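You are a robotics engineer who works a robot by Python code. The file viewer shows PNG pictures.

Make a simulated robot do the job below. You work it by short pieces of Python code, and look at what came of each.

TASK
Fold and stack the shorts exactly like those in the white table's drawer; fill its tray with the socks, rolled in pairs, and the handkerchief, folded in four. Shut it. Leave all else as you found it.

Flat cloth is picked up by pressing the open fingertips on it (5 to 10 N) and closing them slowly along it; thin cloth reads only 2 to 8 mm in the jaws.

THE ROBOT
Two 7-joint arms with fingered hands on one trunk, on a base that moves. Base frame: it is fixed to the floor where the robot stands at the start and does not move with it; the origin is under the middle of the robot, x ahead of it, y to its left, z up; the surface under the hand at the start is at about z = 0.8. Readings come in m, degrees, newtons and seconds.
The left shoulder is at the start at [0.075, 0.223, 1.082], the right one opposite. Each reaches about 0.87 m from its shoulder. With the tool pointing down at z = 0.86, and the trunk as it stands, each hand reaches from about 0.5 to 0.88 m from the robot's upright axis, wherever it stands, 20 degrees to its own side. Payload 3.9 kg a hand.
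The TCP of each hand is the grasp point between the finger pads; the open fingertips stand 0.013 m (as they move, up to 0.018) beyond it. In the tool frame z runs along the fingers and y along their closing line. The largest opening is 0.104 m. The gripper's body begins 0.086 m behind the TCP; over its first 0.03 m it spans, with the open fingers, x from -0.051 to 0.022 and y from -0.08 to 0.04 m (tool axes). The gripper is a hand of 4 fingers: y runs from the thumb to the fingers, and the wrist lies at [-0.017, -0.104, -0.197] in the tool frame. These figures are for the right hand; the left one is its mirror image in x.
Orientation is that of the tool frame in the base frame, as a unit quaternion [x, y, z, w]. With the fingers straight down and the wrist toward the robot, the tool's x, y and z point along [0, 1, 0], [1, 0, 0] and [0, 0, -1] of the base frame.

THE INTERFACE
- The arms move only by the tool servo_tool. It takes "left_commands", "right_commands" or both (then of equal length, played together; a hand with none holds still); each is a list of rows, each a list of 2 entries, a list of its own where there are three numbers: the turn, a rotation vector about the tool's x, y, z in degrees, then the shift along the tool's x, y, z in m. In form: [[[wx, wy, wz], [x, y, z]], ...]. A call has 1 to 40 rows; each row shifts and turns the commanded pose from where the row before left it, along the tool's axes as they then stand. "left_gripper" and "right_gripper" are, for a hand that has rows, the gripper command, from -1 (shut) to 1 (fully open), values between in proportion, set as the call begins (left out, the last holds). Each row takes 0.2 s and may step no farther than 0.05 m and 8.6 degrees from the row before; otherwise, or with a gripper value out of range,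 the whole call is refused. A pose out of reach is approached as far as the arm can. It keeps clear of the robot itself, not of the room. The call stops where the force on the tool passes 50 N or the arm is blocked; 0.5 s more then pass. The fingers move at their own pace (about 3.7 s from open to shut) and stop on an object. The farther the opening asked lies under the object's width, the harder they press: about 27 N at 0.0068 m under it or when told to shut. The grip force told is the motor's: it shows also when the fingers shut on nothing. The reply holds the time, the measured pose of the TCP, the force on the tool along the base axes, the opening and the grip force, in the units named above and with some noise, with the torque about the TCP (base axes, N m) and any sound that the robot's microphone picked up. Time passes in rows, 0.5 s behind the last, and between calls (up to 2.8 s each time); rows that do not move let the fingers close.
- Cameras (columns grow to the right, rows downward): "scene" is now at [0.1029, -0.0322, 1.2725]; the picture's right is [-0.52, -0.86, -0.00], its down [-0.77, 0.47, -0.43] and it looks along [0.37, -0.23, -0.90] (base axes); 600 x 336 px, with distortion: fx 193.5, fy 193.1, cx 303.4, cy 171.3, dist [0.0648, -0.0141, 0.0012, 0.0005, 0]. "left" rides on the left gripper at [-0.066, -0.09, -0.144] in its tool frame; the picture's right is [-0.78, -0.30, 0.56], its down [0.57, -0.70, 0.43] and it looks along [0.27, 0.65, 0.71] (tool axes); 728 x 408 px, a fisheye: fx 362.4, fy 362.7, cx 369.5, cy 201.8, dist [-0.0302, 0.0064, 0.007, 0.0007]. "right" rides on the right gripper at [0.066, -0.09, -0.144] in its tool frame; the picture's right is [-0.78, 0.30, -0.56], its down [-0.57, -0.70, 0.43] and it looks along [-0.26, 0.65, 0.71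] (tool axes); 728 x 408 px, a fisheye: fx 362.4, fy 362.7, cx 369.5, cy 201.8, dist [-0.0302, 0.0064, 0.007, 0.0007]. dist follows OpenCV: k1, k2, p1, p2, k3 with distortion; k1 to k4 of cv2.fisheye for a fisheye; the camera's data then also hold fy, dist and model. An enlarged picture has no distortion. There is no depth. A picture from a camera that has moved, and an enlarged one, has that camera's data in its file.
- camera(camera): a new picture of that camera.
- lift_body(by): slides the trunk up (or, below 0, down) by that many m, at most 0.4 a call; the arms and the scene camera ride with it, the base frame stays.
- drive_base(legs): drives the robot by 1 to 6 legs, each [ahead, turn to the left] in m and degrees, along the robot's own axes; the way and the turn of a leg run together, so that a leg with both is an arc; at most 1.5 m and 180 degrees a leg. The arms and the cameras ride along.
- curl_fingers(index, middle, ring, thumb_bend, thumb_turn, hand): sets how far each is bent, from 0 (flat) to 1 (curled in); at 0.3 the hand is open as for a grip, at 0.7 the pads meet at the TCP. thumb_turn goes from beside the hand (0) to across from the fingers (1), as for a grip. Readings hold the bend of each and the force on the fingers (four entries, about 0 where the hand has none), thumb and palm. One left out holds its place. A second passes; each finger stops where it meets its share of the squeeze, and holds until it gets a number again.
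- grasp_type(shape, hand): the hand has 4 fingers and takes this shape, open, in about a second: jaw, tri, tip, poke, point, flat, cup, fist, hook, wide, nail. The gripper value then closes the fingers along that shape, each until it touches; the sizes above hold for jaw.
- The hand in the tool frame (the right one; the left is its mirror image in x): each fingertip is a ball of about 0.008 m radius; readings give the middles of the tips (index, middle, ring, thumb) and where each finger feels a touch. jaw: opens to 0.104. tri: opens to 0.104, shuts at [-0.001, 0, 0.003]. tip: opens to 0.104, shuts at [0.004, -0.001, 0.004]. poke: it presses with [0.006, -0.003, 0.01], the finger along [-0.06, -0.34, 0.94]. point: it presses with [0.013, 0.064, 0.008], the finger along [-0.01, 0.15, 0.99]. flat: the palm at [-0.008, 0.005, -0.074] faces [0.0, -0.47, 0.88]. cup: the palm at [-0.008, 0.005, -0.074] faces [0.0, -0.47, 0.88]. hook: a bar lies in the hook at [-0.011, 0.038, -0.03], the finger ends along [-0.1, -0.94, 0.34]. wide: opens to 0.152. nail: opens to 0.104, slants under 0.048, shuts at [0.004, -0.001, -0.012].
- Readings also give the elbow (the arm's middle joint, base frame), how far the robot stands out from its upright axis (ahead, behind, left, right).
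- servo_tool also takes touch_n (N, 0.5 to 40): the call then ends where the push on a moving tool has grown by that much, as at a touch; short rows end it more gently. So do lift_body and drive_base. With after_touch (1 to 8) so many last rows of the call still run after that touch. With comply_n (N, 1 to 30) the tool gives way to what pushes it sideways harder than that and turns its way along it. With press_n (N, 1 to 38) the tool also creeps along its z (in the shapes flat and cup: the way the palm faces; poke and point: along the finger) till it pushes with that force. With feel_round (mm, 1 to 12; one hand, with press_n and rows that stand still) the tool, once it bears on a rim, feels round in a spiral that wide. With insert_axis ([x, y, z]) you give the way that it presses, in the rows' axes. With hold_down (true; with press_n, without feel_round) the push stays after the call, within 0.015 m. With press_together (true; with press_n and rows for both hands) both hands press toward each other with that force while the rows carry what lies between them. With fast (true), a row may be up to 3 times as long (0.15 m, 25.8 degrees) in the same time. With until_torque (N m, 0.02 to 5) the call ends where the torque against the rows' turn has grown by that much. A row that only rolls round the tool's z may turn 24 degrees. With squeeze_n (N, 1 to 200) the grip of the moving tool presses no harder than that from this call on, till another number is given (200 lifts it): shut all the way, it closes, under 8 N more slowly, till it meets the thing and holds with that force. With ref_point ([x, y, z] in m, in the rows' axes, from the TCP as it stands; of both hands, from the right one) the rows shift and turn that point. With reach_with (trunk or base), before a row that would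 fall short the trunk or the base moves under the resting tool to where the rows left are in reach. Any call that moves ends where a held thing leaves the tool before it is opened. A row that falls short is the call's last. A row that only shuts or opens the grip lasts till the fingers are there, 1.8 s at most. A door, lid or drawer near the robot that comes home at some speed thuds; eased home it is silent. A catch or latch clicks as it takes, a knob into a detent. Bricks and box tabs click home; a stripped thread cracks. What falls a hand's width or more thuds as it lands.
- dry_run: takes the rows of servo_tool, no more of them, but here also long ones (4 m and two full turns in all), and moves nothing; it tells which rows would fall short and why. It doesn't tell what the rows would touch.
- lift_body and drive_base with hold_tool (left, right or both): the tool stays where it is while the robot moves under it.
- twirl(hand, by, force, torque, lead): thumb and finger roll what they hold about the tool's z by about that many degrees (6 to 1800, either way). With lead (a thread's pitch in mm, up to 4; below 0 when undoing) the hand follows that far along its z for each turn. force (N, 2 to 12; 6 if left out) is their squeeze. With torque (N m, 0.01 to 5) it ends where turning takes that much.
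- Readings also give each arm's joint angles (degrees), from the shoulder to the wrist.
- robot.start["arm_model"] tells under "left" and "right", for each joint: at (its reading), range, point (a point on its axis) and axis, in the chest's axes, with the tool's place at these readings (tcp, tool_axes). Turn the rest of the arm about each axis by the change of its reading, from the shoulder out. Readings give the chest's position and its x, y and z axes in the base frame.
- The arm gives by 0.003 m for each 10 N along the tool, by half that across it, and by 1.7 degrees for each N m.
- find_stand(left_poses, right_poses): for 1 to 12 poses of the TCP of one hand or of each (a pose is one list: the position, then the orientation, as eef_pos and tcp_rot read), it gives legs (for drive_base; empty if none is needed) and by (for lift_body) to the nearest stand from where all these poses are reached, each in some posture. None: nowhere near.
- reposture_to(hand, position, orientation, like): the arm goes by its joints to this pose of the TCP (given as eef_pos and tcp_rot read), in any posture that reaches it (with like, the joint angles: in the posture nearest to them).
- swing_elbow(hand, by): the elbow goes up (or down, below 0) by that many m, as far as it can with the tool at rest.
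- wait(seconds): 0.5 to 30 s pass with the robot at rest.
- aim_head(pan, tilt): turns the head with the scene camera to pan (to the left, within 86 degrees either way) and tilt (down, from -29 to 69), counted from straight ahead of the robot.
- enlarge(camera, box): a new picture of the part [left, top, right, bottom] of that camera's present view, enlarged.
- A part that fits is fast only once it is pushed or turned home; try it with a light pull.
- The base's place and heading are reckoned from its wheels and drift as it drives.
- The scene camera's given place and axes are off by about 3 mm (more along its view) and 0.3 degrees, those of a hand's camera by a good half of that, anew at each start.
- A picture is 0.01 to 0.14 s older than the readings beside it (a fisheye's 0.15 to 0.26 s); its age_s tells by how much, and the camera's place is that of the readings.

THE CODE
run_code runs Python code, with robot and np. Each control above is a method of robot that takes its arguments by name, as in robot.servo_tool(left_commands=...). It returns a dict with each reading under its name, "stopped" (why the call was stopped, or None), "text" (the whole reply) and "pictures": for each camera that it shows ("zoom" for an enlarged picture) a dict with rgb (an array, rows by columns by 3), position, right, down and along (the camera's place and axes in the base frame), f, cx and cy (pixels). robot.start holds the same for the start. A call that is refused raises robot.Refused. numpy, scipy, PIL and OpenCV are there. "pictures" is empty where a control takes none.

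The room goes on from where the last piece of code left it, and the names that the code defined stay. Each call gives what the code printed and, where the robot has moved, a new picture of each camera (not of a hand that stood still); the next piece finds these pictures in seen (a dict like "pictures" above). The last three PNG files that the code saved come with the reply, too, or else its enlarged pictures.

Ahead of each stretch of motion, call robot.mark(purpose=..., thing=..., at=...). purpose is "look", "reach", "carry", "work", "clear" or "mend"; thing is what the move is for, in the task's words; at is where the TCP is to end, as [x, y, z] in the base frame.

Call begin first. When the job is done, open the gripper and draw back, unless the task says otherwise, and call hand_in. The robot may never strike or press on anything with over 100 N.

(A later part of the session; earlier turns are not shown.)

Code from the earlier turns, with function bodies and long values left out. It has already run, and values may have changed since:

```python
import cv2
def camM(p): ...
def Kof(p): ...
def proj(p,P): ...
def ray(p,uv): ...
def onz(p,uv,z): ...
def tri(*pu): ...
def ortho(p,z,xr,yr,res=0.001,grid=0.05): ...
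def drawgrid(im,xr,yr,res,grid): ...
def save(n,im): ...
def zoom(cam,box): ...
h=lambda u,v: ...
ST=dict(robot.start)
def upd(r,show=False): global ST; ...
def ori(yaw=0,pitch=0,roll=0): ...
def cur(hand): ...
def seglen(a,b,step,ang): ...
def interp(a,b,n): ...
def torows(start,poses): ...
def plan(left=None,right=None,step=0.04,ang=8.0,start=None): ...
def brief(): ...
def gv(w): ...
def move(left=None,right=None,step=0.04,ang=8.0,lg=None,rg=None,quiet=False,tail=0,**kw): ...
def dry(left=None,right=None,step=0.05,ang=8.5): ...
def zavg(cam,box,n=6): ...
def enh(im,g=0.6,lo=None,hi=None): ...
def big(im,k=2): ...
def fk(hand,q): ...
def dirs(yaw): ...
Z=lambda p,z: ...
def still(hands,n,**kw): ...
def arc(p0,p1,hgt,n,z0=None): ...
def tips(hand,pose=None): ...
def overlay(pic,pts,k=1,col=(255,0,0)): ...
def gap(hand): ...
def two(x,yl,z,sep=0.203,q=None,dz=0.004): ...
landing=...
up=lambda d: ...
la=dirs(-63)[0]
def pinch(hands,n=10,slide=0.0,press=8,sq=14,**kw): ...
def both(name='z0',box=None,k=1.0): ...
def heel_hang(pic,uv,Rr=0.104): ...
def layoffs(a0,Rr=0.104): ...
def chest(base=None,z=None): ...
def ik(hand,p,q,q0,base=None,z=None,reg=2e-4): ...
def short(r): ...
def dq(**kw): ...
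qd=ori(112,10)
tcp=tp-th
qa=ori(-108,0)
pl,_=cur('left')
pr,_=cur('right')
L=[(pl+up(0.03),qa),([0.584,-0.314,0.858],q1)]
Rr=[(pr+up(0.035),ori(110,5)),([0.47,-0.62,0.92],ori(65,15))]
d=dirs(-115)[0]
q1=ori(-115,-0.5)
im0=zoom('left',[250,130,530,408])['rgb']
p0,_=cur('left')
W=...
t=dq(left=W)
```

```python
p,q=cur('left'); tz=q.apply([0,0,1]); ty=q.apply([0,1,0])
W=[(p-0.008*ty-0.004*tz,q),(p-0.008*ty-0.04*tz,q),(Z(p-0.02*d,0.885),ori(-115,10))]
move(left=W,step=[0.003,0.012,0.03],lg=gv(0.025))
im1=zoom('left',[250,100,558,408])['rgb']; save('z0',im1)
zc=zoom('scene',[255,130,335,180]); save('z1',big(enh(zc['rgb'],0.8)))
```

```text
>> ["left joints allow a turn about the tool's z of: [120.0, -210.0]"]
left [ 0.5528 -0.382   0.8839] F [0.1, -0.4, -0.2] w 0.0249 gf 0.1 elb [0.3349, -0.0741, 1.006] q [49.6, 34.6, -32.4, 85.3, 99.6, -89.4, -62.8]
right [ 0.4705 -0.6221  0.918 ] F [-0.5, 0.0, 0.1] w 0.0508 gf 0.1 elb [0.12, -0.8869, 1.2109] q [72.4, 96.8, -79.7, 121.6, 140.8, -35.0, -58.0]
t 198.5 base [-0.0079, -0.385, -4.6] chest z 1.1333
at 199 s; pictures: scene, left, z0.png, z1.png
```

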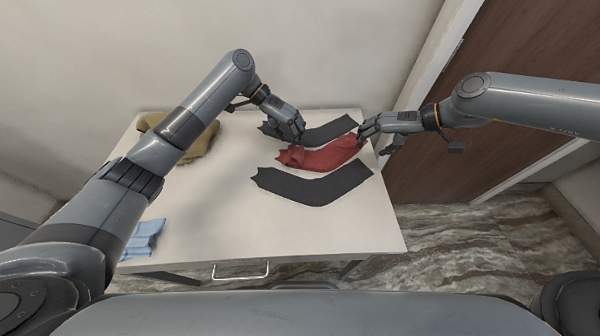

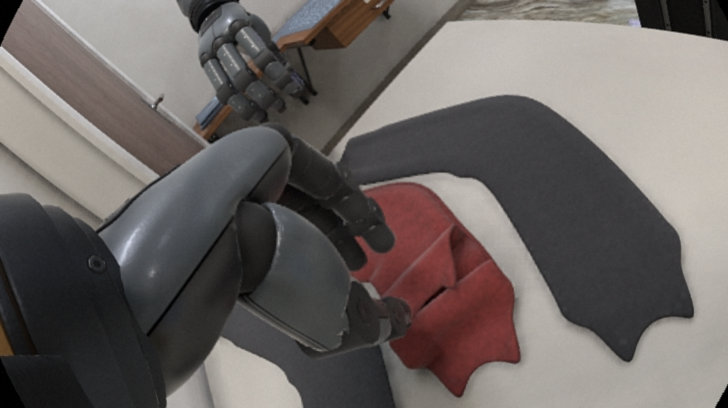

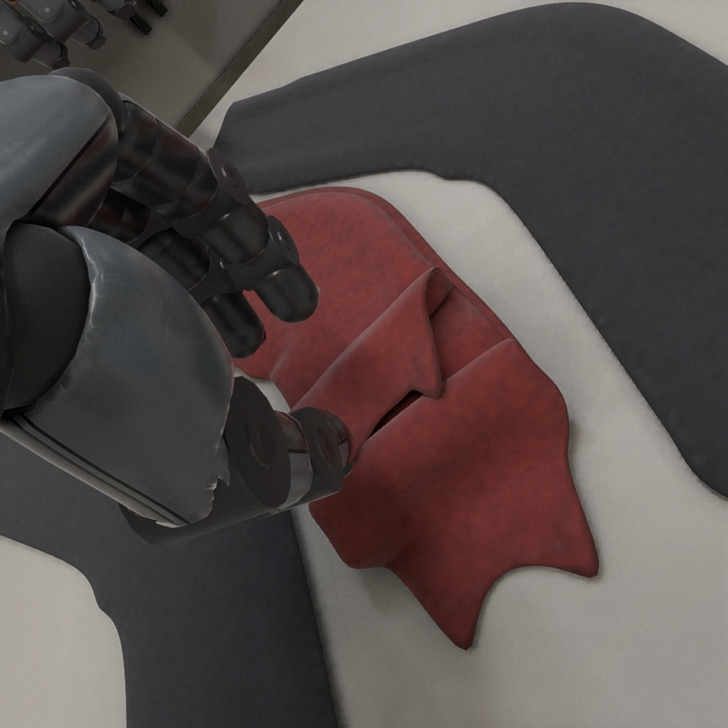

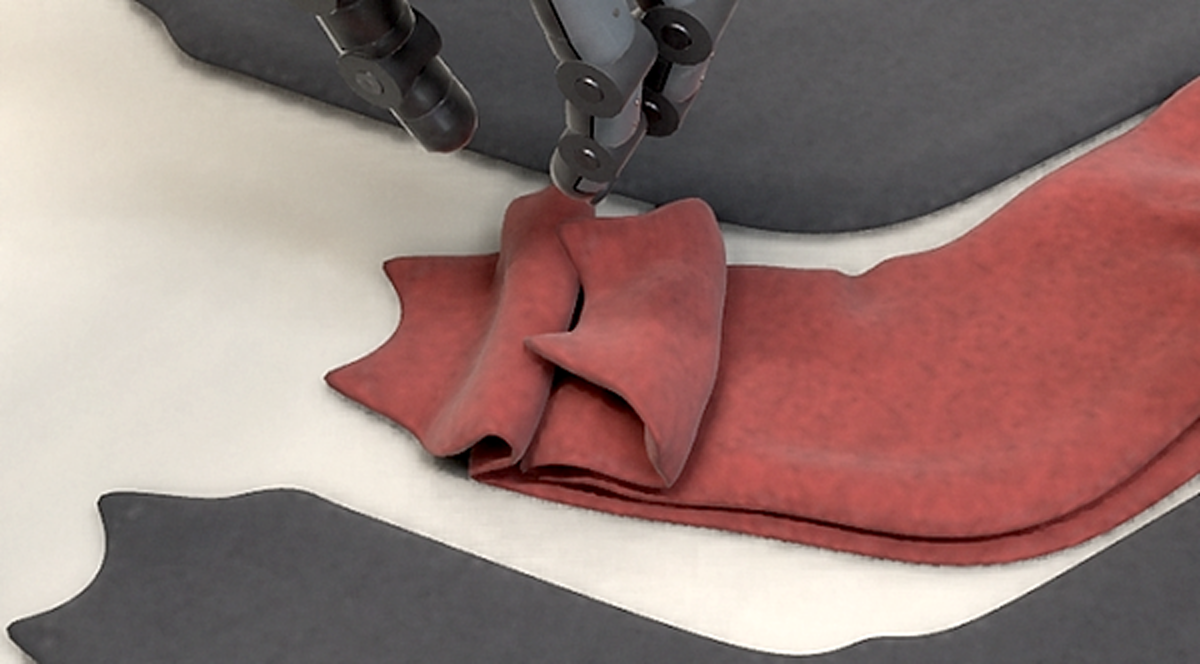

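```python
zl=zoom('left',[250,100,558,408])
for n,a,b in [('near horn',(597,576),(325,378)),('far horn',(467,649),(385,261)),('notch',(525,570),(400,315)),('upper horn',(440,396),(525,343)),('apex near',(433,268),(668,487)),('hump near',(510,340),(512,462)),('hump rear',(563,400),(432,455))]:
    print(n,tri((zl,a),(zc,h(*b))))
save('o',ortho(zl,0.80,(0.46,0.68),(-0.5,-0.26),0.0003,0.02))
```

```text
near horn (array([ 0.5463, -0.3252,  0.8021]), [0.0023, 0.0023])
far horn (array([ 0.5853, -0.3411,  0.8018]), [0.0031, 0.0031])
notch (array([ 0.5598, -0.3426,  0.8058]), [0.0065, 0.0065])
upper horn (array([ 0.5342, -0.3795,  0.8254]), [0.0023, 0.0023])
apex near (array([ 0.4955, -0.4158,  0.8169]), [0.0018, 0.0018])
hump near (array([ 0.5052, -0.3758,  0.8163]), [0.0002, 0.0002])
hump rear (array([ 0.5122, -0.3545,  0.8111]), [0.0013, 0.0013])
at 199 s; pictures: o.png
```

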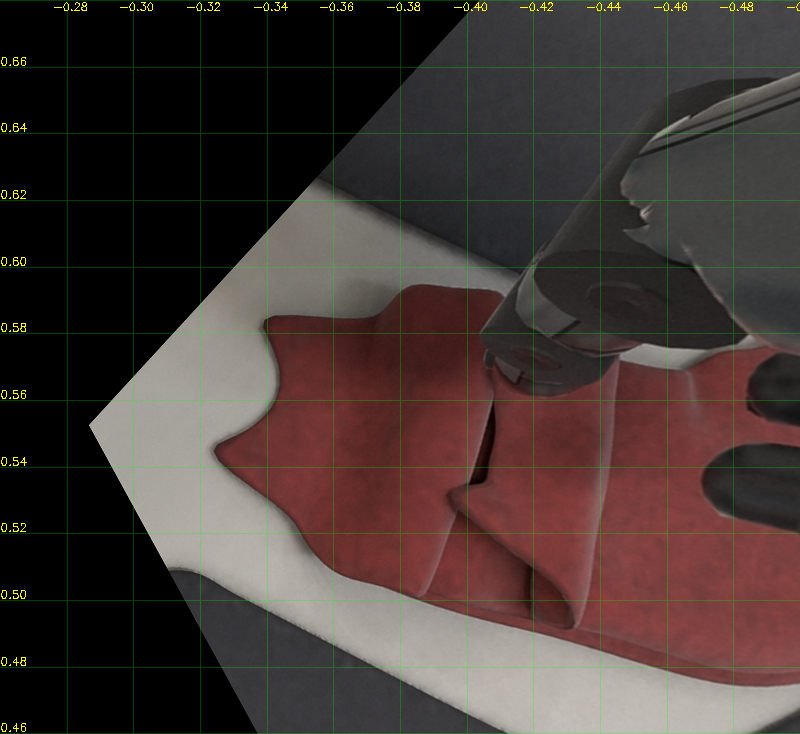

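```python
d=dirs(-112)[0]; c=np.array([0.561,-0.349,0])
q2=ori(-22,-0.5,0)
W1=[(Z(c,0.86),q2),(Z(c,0.816),q2)]
W2=[(Z(c+0.008*d,0.835),ori(-22,0,15)),(Z(c+0.035*d,0.855),ori(-22,0,40)),(Z(c+0.065*d,0.85),ori(-22,0,58)),(Z(c+0.075*d,0.838),ori(-22,0,62))]
t=dq(left=W1+W2); print(t)
if 'every row is in reach' in t:
    robot.mark(purpose='work',thing='red socks, roll',at=list(Z(c+0.075*d,0.838)))
    move(left=W1[:1],lg=gv(0.042),step=0.03)
    a,za=landing('left',0.799,box=[290,150,548,408]); save('z0',a)
```

```text
every row is in reach
  >> ["left joints allow a turn about the tool's z of: [220.0, -60.0]"]
left [ 0.5608 -0.3487  0.8608] F [-0.3, -0.1, -0.2] w 0.0412 gf 0.1 elb [0.2681, -0.0318, 0.951] q [31.9, 39.2, -41.4, 117.4, 28.2, -80.3, 42.8]
right [ 0.4704 -0.622   0.9181] F [0.0, 0.1, 0.2] w 0.0508 gf 0.0 elb [0.1201, -0.8881, 1.211] q [72.4, 96.8, -79.7, 121.6, 140.8, -35.0, -57.9]
t 201.4 base [-0.0079, -0.385, -4.7] chest z 1.1332
at 201 s; pictures: scene, left, z0.png
```

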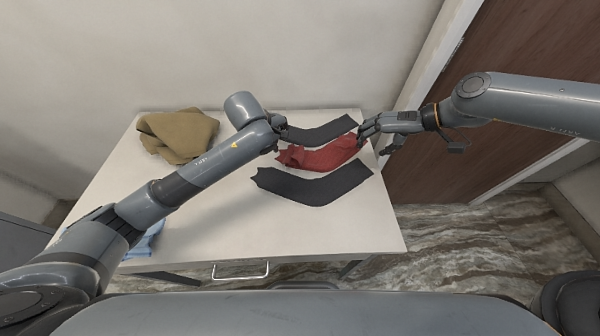

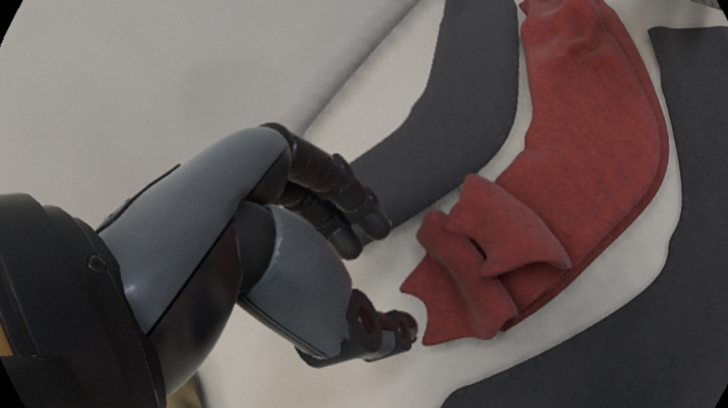

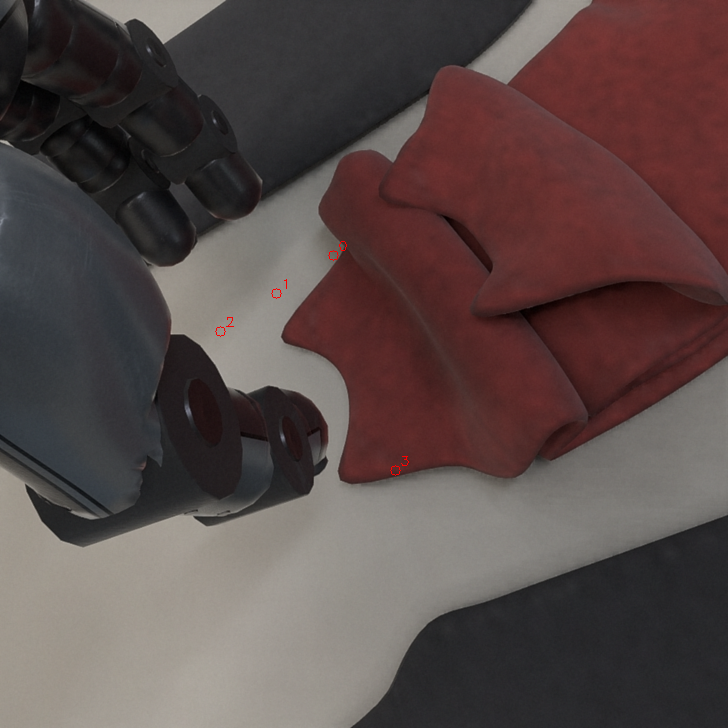

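```python
c=np.array([0.561,-0.349,0])+0.007*d-0.002*dirs(-22)[0]
move(left=[(Z(c,0.816),q2)],step=0.016,quiet=True)
r=still(['left'],4,press_n=5); print(ST['left_eef_pos'],ST['left_ft_force'])
r=pinch(['left'],n=9,slide=0,press=5,sq=12)
im0=zoom('left',[270,150,528,408])['rgb']
move(left=[(Z(c+0.006*d,0.838),ori(-22,0,15))],step=0.012); print(gap('left'))
im1=zoom('left',[270,150,528,408])['rgb']; save('z0',np.hstack([im0,im1]))
```

```text
>> ["left joints allow a turn about the tool's z of: [210.0, -70.0]"]
  >> ['left_mean force: [0.13, 0.21, 1.23]', 'right_mean force: [-0.15, 0.17, 0.22]']
[0.5564, -0.3547, 0.8091] [0.2, 0.6, 3.9]
left [ 0.5566 -0.3549  0.8101] F [-0.7, -0.2, 5.0] w 0.0 gf 12.2 elb [0.254, -0.0319, 0.938] q [28.7, 38.4, -45.9, 113.7, 23.2, -73.4, 43.6]
right [ 0.4699 -0.6221  0.9184] F [-0.2, 0.0, 0.2] w 0.0508 gf 0.0 elb [0.1201, -0.8881, 1.211] q [72.3, 96.7, -79.7, 121.5, 140.8, -34.9, -58.0]
t 207.7 base [-0.0079, -0.385, -4.7] chest z 1.1339
gap [array([0.0163, 0.0172])]
  >> ["left joints allow a turn about the tool's z of: [220.0, -80.0]"]
left [ 0.5544 -0.36    0.8355] F [0.0, 0.4, -0.9] w 0.0 gf 11.8 elb [0.2831, -0.055, 0.9501] q [36.0, 35.6, -53.2, 114.0, 14.1, -86.5, 44.4]
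right [ 0.4706 -0.6221  0.9181] F [-0.2, 0.3, 0.1] w 0.0508 gf 0.0 elb [0.1201, -0.8881, 1.211] q [72.3, 96.7, -79.7, 121.6, 140.8, -34.9, -58.0]
t 208.8 base [-0.0079, -0.385, -4.7] chest z 1.1342
[0.0163 0.0172]
at 209 s; pictures: scene, left, z0.png
```

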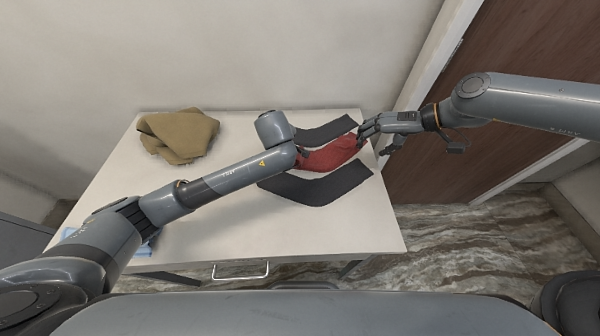

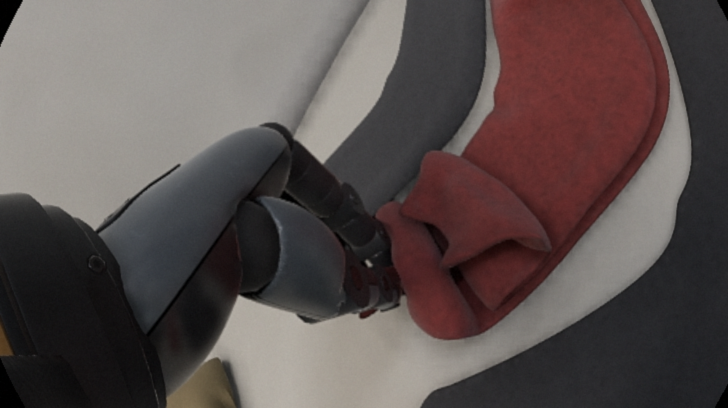

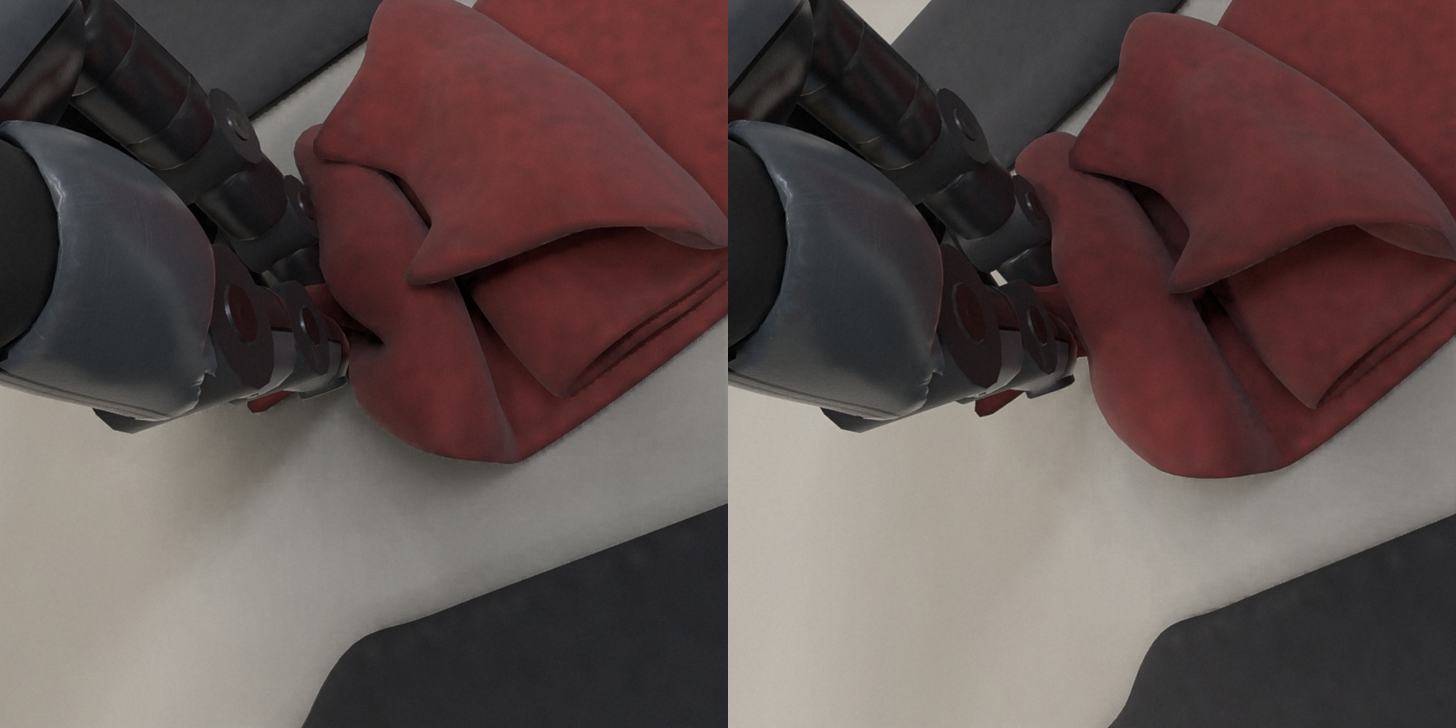

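```python
W2=[(Z(c+0.012*d,0.862),ori(-22,0,30)),(Z(c+0.04*d,0.872),ori(-22,0,48)),(Z(c+0.068*d,0.86),ori(-22,0,60)),(Z(c+0.08*d,0.842),ori(-22,0,66))]
t=dq(left=W2); print(t)
if 'every row is in reach' in t:
    move(left=W2,step=0.012,ang=6); print(gap('left'))
    im1=zoom('left',[270,150,528,408])['rgb']; im2=zoom('right',[240,60,400,220])['rgb']; save('z0',np.hstack([im1,im2]))
    zc=zoom('scene',[255,130,335,180]); save('z1',big(enh(zc['rgb'],0.8)))
```

```text
every row is in reach
  >> ["left joints allow a turn about the tool's z of: [80.0, -50.0]"]
left [ 0.5264 -0.4286  0.8419] F [0.0, 1.6, -2.3] w 0.0 gf 12.2 elb [0.3348, -0.205, 0.9781] q [57.1, 10.8, -86.2, 85.4, -4.6, -114.8, 40.2]
right [ 0.4705 -0.6219  0.9182] F [-0.5, -0.2, 0.0] w 0.0508 gf 0.0 elb [0.1201, -0.8881, 1.211] q [72.4, 96.8, -79.7, 121.6, 140.8, -34.9, -58.0]
t 211.5 base [-0.0079, -0.385, -4.7] chest z 1.1334
[0.0173 0.0175]
at 211 s; pictures: scene, left, z0.png, z1.png
```

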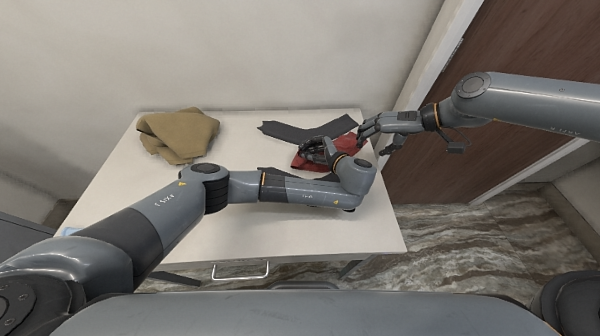

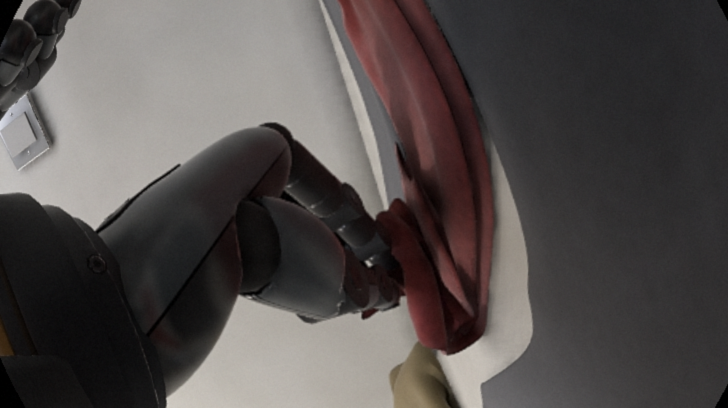

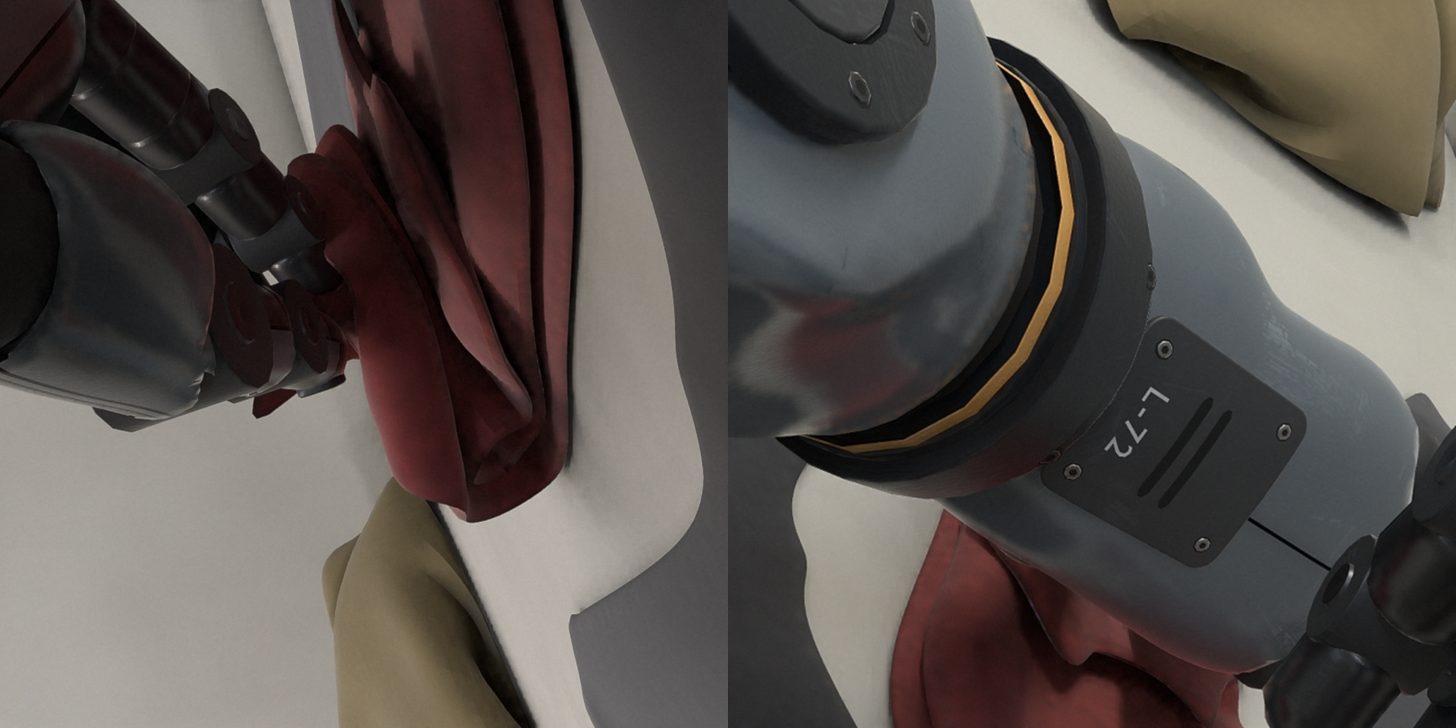

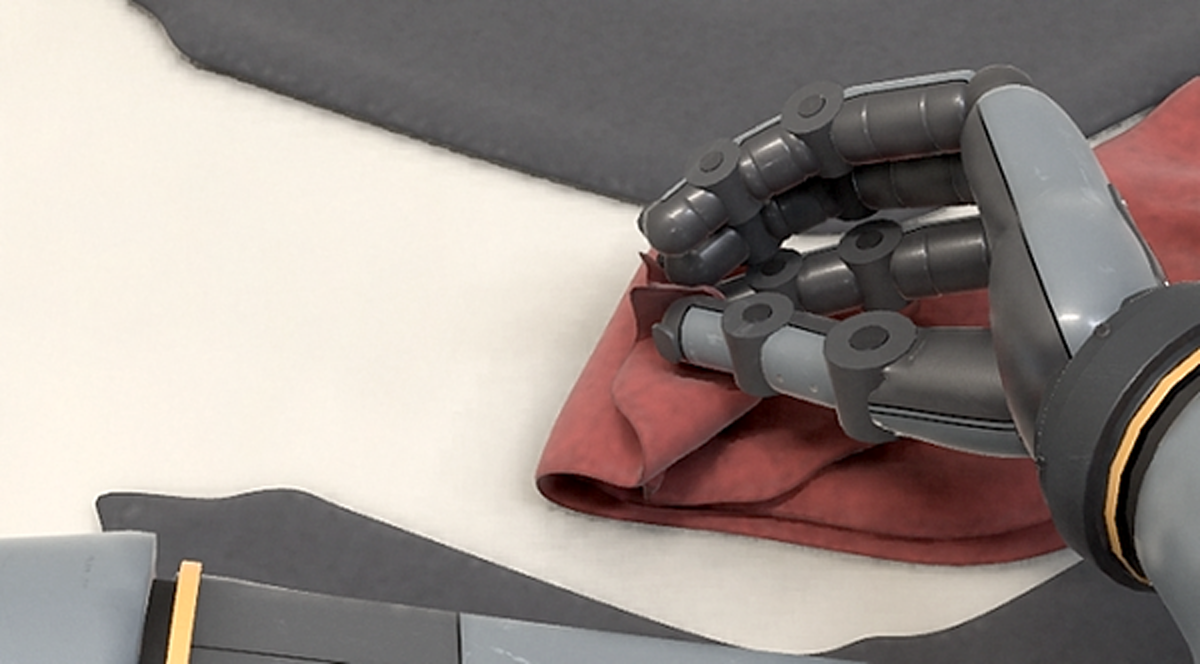

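```python
p,q=cur('left'); tz=q.apply([0,0,1])
W=[(p-0.004*tz,q),(p-0.025*tz+up(0.01),q),([0.555,-0.35,0.90],ori(-40,0,10))]
move(left=W,step=[0.001,0.012,0.03],lg=gv(0.02))
im1=zoom('left',[380,100,688,408])['rgb']; save('z0',im1)
zc=zoom('scene',[265,130,355,185]); save('z1',big(enh(zc['rgb'],0.8)))
```

```text
>> ["left joints allow a turn about the tool's z of: [210.0, -90.0]"]
left [ 0.5545 -0.3498  0.9008] F [-0.4, 0.3, -0.5] w 0.0203 gf 0.0 elb [0.2611, -0.0679, 0.9241] q [29.2, 29.6, -32.3, 120.0, 26.4, -87.7, 14.5]
right [ 0.4704 -0.6217  0.9182] F [-0.3, 0.2, 0.0] w 0.0508 gf 0.1 elb [0.1199, -0.888, 1.2119] q [72.2, 96.7, -79.7, 121.5, 140.8, -34.8, -58.1]
t 214.9 base [-0.0079, -0.385, -4.6] chest z 1.1345
at 215 s; pictures: scene, left, z0.png, z1.png
```

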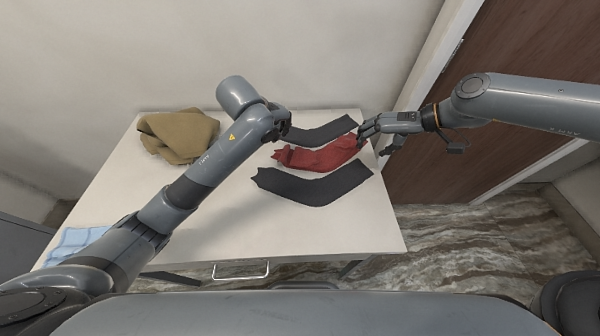

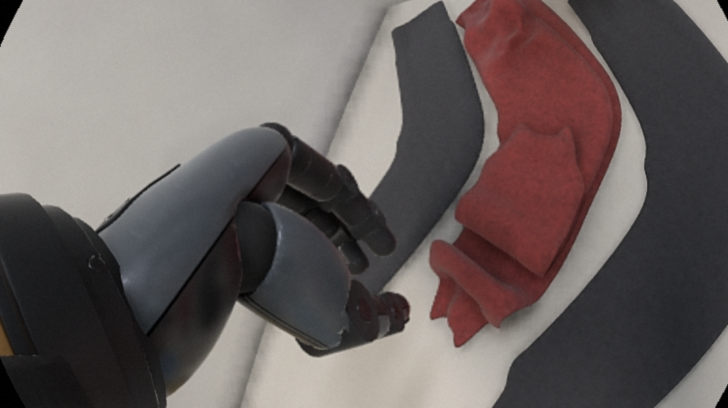

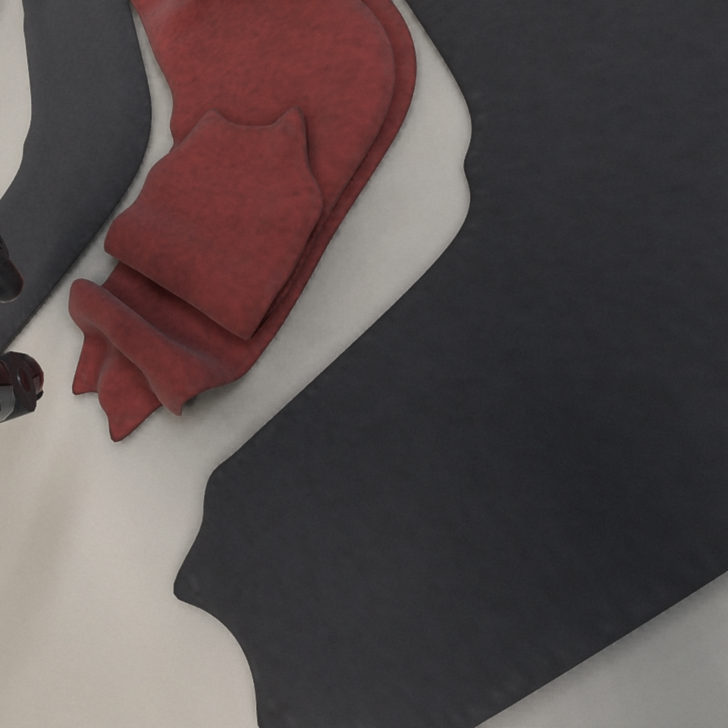

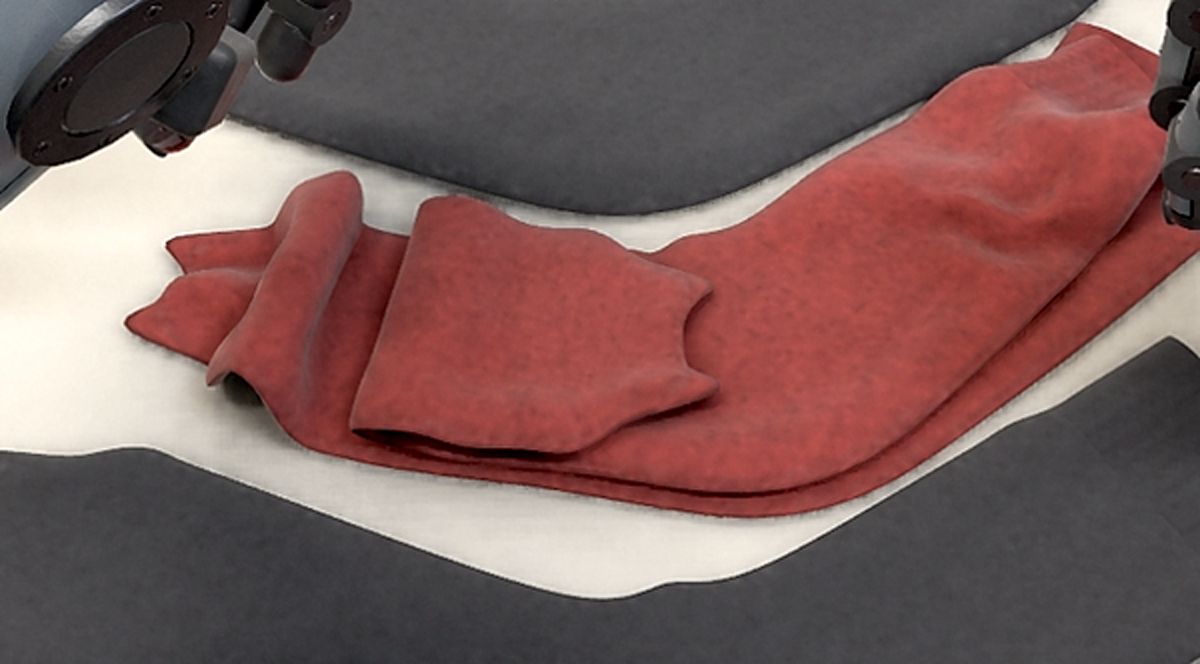

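```python
zl=zoom('left',[380,100,688,408])
for n,a,b in [('near horn',(116,441),(124,322)),('far horn',(75,393),(165,244)),('U near',(250,338),(352,430)),('U far',(106,245),(422,205)),('tip near',(298,108),(718,385)),('tip far',(212,112),(711,288)),('hump near',(180,413),(208,380))]:
    print(n,tri((zl,a),(zc,h(*b))))
save('o',ortho(seen['left'],0.803,(0.42,0.72),(-0.68,-0.26),0.0005,0.02))
```

```text
near horn (array([ 0.5362, -0.3179,  0.8279]), [0.0014, 0.0014])
far horn (array([ 0.5542, -0.3305,  0.8394]), [0.0012, 0.0012])
U near (array([ 0.4985, -0.3777,  0.8211]), [0.001, 0.001])
U far (array([ 0.566 , -0.4012,  0.8345]), [0.0017, 0.0017])
tip near (array([ 0.5063, -0.4795,  0.8173]), [0.0028, 0.0028])
tip far (array([ 0.5479, -0.4838,  0.8093]), [0.0029, 0.0029])
hump near (array([ 0.5125, -0.3404,  0.83  ]), [0.0003, 0.0003])
at 215 s; pictures: o.png
```

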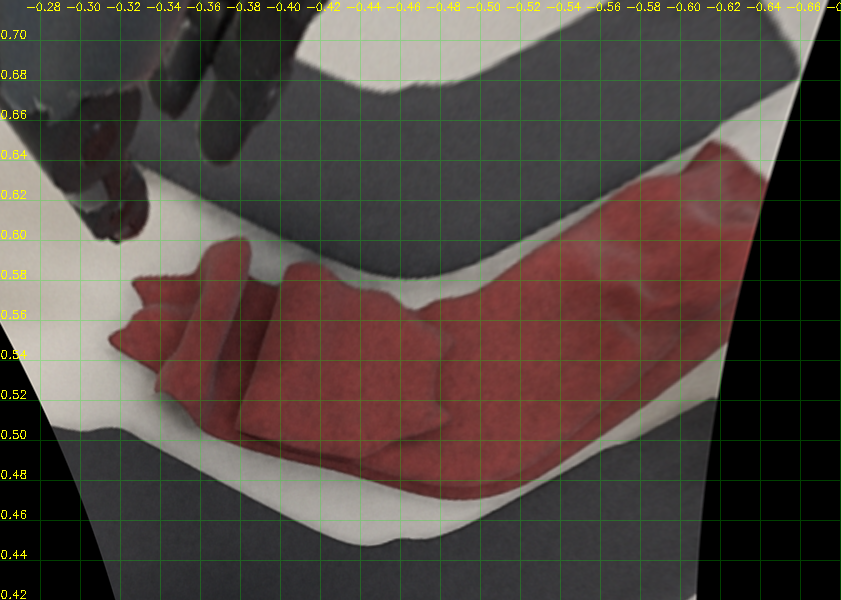

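```python
c=np.array([0.548,-0.336,0.828]); q3=ori(-22,0,-35)
tz=q3.apply([0,0,1])
L=[(c-0.045*tz,q3)]; Rr=[([0.42,-0.80,0.98],ori(45,15))]
t=dq(left=L,right=Rr); print(t)
if 'every row is in reach' in t:
    robot.mark(purpose='mend',thing='red socks, lower toe',at=list(c))
    move(left=L,right=Rr,lg=gv(0.05),step=0.035)
    zl2=zoom('left',[300,170,500,370]); save('z0',overlay(zl2,[c,[0.5362,-0.3179,0.8279],[0.5542,-0.3305,0.8394]]))
```

```text
every row is in reach
  >> ["left joints allow a turn about the tool's z of: [190.0, -70.0]", "right joints allow a turn about the tool's z of: [40.0, -160.0]"]
left [ 0.5576 -0.3125  0.8658] F [0.6, -0.1, 0.5] w 0.0484 gf 0.1 elb [0.194, -0.0781, 0.8812] q [14.3, 21.6, -6.9, 113.3, 52.2, -79.2, 21.4]
right [ 0.4196 -0.7998  0.9804] F [-0.4, 0.1, -0.2] w 0.0508 gf 0.0 elb [-0.004, -0.871, 1.255] q [69.1, 123.0, -78.0, 117.4, 156.3, -44.2, -66.7]
t 217.3 base [-0.0079, -0.385, -4.7] chest z 1.1345
at 217 s; pictures: scene, right, left, z0.png
```

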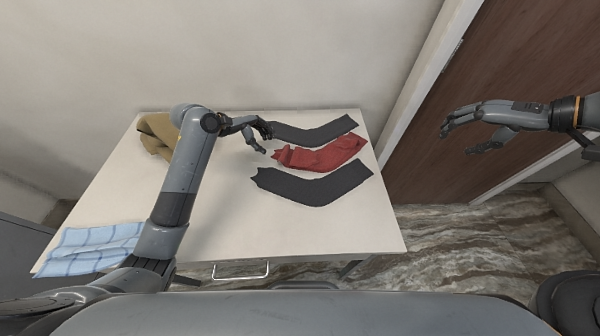

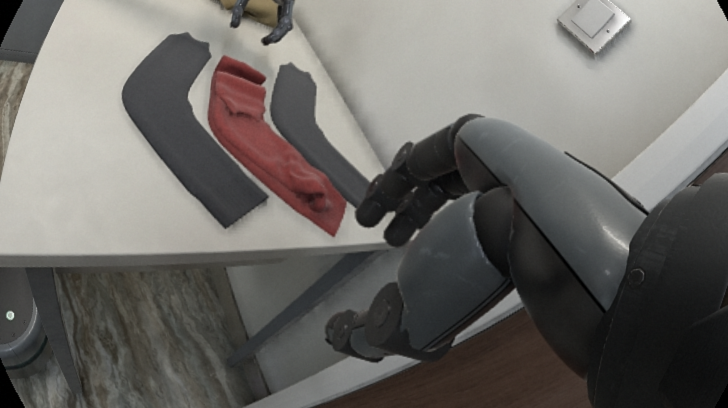

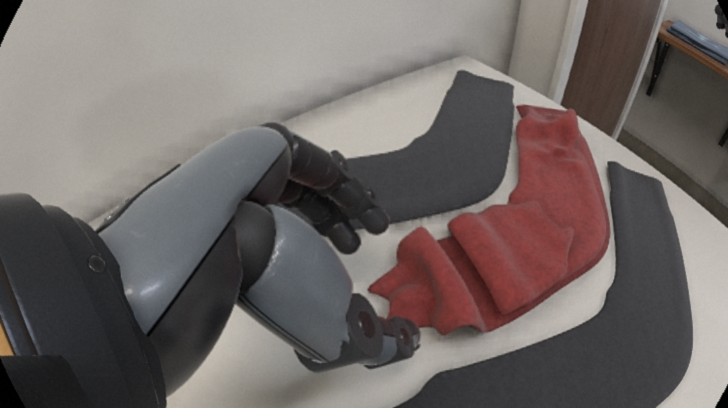

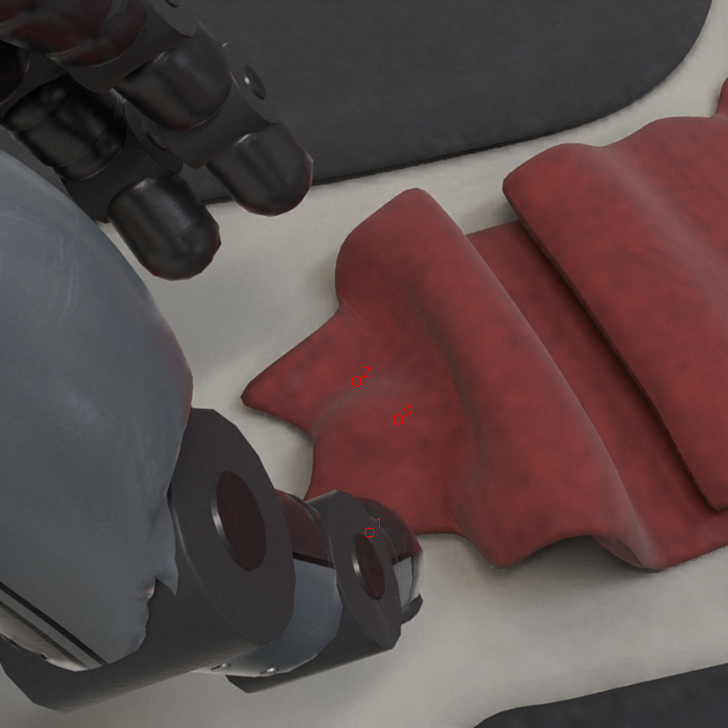

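```python
print('far horn',tri((zl,(75,393)),(zl2,(241,398))), tri((zl,(75,393)),(zl2,(241,398)),(zc,h(165,244))))
print('hump near',tri((zl,(180,413)),(zl2,(503,567))))
print('U near',tri((zl,(250,338)),(zl2,(720,508))),'U far',tri((zl,(106,245)),(zl2,(505,185))))
print('near horn',onz(zl,(116,441),0.802))
```

```text
far horn (array([ 0.5809, -0.3258,  0.7995]), [0.0006, 0.0006]) (array([ 0.5789, -0.3253,  0.8069]), [0.0031, 0.0015, 0.0034])
hump near (array([ 0.5212, -0.3386,  0.8089]), [0.0002, 0.0002])
U near (array([ 0.5026, -0.3778,  0.8088]), [0.0003, 0.0003]) U far (array([ 0.5813, -0.4046,  0.8095]), [0.0006, 0.0006])
near horn [[ 0.5495 -0.3141  0.802 ]]
at 217 s; pictures: none, as the robot has not moved
```

```python
c=np.array([0.5575,-0.341,0]); q2=ori(-22,-0.5,-3)
move(left=[(Z(c,0.835),q2),(Z(c,0.815),q2)],step=[0.025,0.012],lg=gv(0.042),quiet=True)
r=still(['left'],4,press_n=5); print(ST['left_eef_pos'],ST['left_ft_force'])
r=pinch(['left'],n=9,slide=0,press=5,sq=12)
robot.mark(purpose='work',thing='red socks, roll',at=[0.52,-0.44,0.835])
W=[(Z(c-0.012*d,0.825),ori(-22,0,0)),(Z(c-0.045*d,0.84),ori(-22,0,8))]
move(left=W,step=0.012); print(gap('left'))
zc=zoom('scene',[255,130,365,190]); save('z1',big(enh(zc['rgb'],0.8)))
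```

```text
>> ["left joints allow a turn about the tool's z of: [210.0, -80.0]"]
  >> ['left_mean force: [0.15, 0.15, 0.68]', 'left_touch: [-, [0.0154, 0.0264, 0.0118], -, -]', 'right_mean force: [-0.46, 0.14, -0.11]']
[0.5571, -0.3414, 0.8081] [0.0, 0.7, 3.3]
left [ 0.5571 -0.3417  0.8099] F [-0.6, -0.8, 4.9] w 0.0 gf 11.9 elb [0.2094, -0.0801, 0.887] q [18.2, 24.3, -31.3, 112.5, 18.0, -77.9, 28.0]
right [ 0.419  -0.7997  0.9804] F [-0.3, -0.1, -0.1] w 0.0508 gf 0.1 elb [-0.004, -0.871, 1.255] q [69.1, 123.0, -78.0, 117.4, 156.3, -44.2, -66.7]
t 224.9 base [-0.0079, -0.385, -4.7] chest z 1.1347
gap [array([0.0174, 0.0166])]
  >> ["left joints allow a turn about the tool's z of: [220.0, -90.0]"]
left [ 0.5744 -0.2991  0.8367] F [-0.3, 0.2, -0.3] w 0.0 gf 11.6 elb [0.226, -0.063, 0.9031] q [21.5, 28.7, -31.3, 114.0, 15.4, -83.2, 24.7]
right [ 0.4195 -0.7995  0.9802] F [-0.3, 0.1, -0.2] w 0.0508 gf 0.1 elb [-0.004, -0.871, 1.255] q [69.1, 123.0, -78.0, 117.4, 156.3, -44.3, -66.7]
t 226.6 base [-0.0079, -0.385, -4.7] chest z 1.1346
[0.0174 0.0166]
at 227 s; pictures: scene, left, z1.png
```

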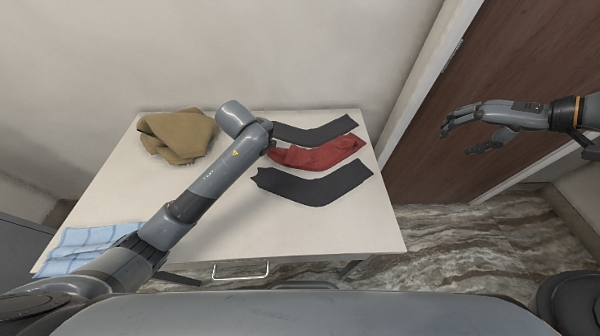

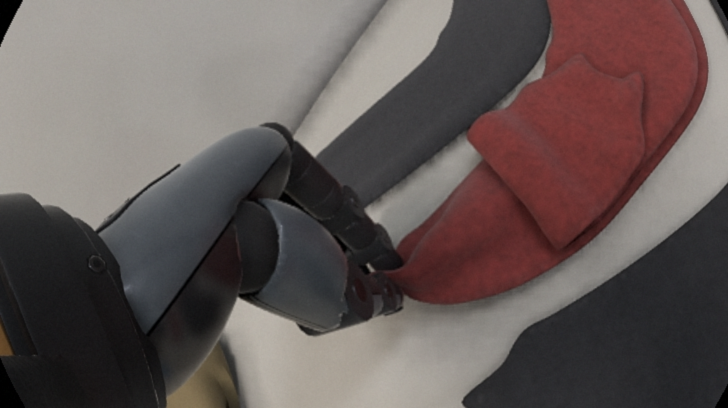

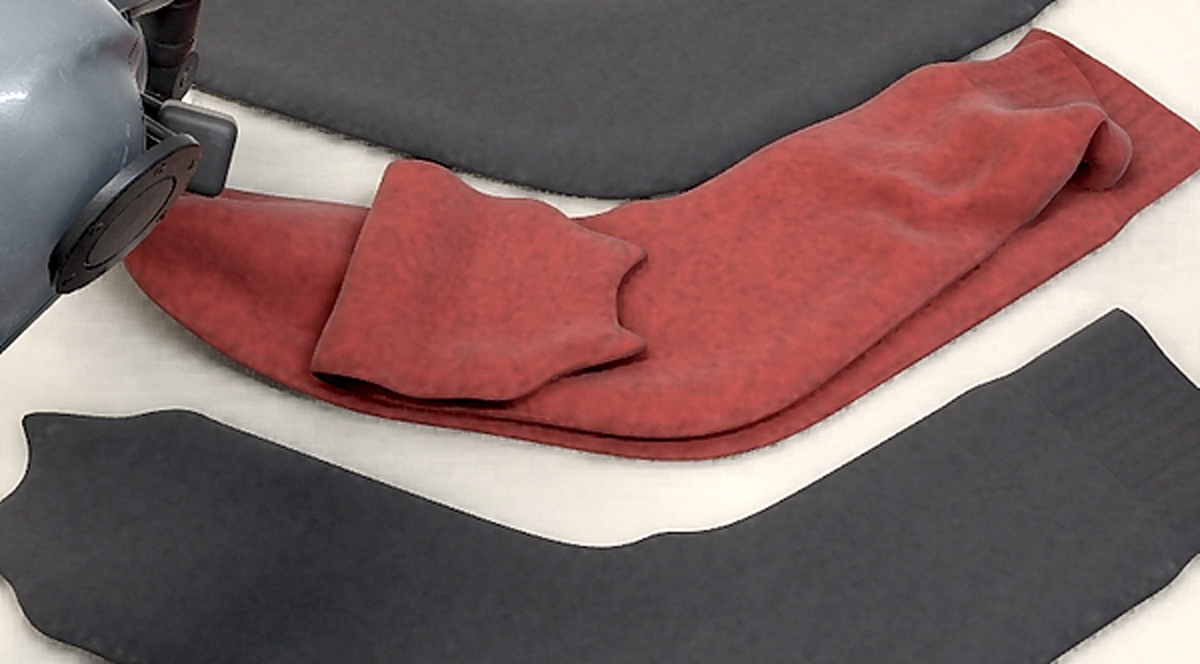

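```python
U=np.array([0.545,-0.387,0]); d2=dirs(-105)[0]
W=[(Z(U-0.068*d,0.872),ori(-21,0,22)),(Z(U-0.03*d,0.895),ori(-20,0,36)),(Z(U+0.015*d2,0.892),ori(-18,0,50)),(Z(U+0.055*d2,0.868),ori(-16,0,60)),(Z(U+0.075*d2,0.838),ori(-15,0,64))]
t=dq(left=W); print(t)
if 'every row is in reach' in t:
    move(left=W,step=0.014,ang=6); print(gap('left'))
    zc=zoom('scene',[265,130,355,185]); save('z1',big(enh(zc['rgb'],0.8)))
```

```text
every row is in reach
  >> ["left joints allow a turn about the tool's z of: [110.0, -20.0]"]
left [ 0.5267 -0.4594  0.8371] F [-0.2, 1.4, -2.4] w 0.0 gf 12.2 elb [0.2959, -0.2619, 0.9509] q [50.6, -3.0, -75.2, 67.7, -15.9, -113.8, 35.5]
right [ 0.4194 -0.7995  0.9801] F [-0.9, 0.0, -0.6] w 0.0508 gf 0.0 elb [-0.004, -0.871, 1.255] q [69.1, 123.0, -78.0, 117.5, 156.3, -44.2, -66.7]
t 230.8 base [-0.0079, -0.385, -4.7] chest z 1.1346
[0.0174 0.0166]
at 231 s; pictures: scene, left, z1.png
```

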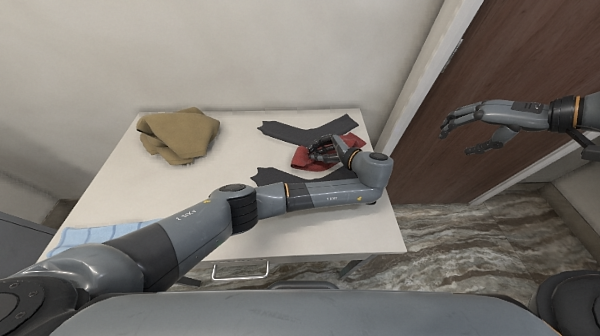

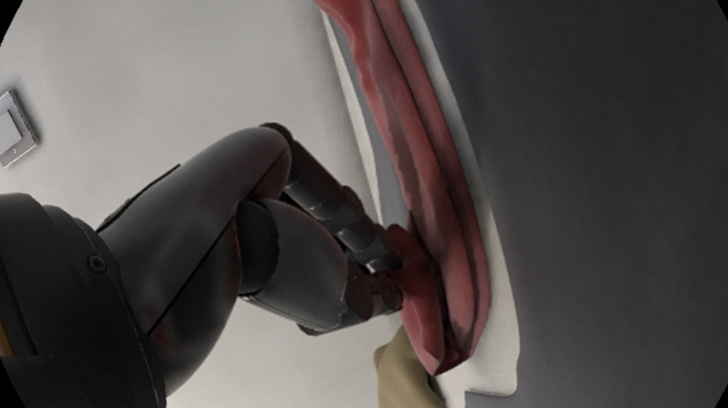

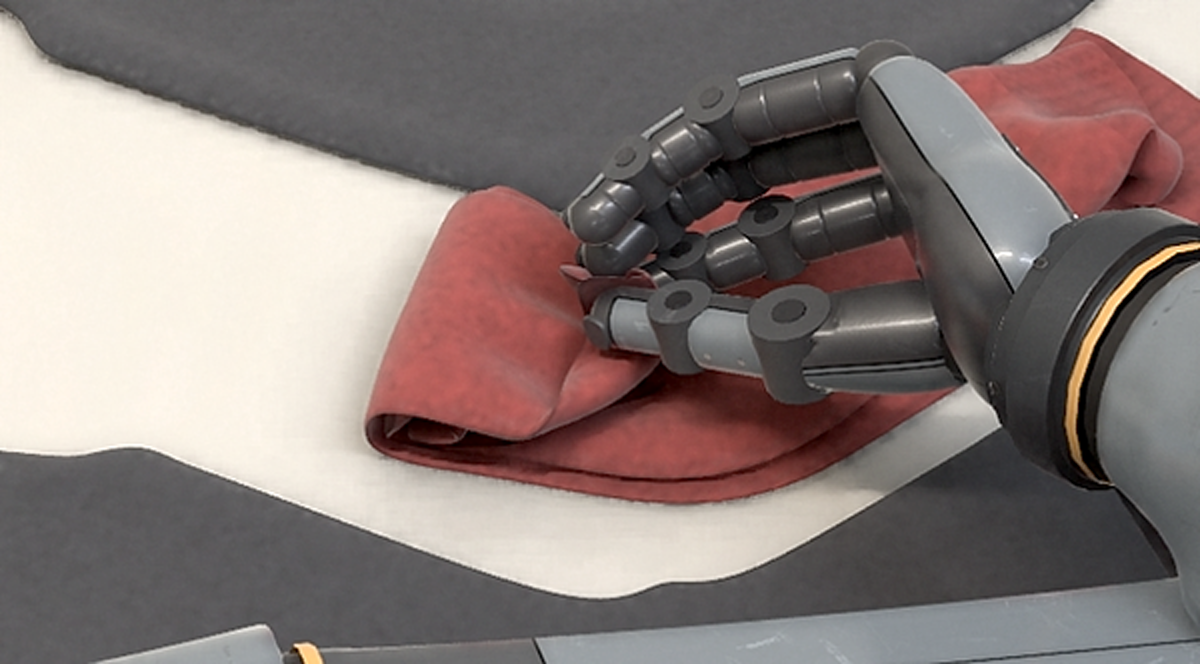

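```python
p,q=cur('left'); d3=dirs(-100)[0]
move(left=[(p+0.012*d3,q)],step=0.006,quiet=True)
p,q=cur('left')
W=[(p+0.002*d3,q),(p+0.04*d3+up(0.004),ori(-18,0,58)),(p+0.05*d3+up(0.06),ori(-35,0,35)),([0.535,-0.43,0.905],ori(-100,0,0))]
move(left=W,step=[0.0007,0.01,0.03,0.03],lg=gv(0.014))
zl=zoom('left',[300,140,568,408]); save('z0',zl['rgb'])
zc=zoom('scene',[265,130,355,185]); save('z1',big(enh(zc['rgb'],0.8)))
```

```text
>> ["left joints allow a turn about the tool's z of: [100.0, -20.0]"]
  >> ["left joints allow a turn about the tool's z of: [140.0, -120.0]"]
left [ 0.5361 -0.4302  0.9058] F [0.1, 0.3, -0.5] w 0.0148 gf 0.0 elb [0.341, -0.0781, 1.016] q [52.1, 35.0, -39.5, 98.6, 85.5, -81.2, -36.0]
right [ 0.4195 -0.7994  0.9801] F [-0.4, 0.1, 0.0] w 0.0508 gf 0.1 elb [-0.0041, -0.8711, 1.2551] q [69.1, 123.0, -78.0, 117.5, 156.3, -44.2, -66.7]
t 237.1 base [-0.0079, -0.385, -4.7] chest z 1.1351
at 237 s; pictures: scene, left, z0.png, z1.png
```

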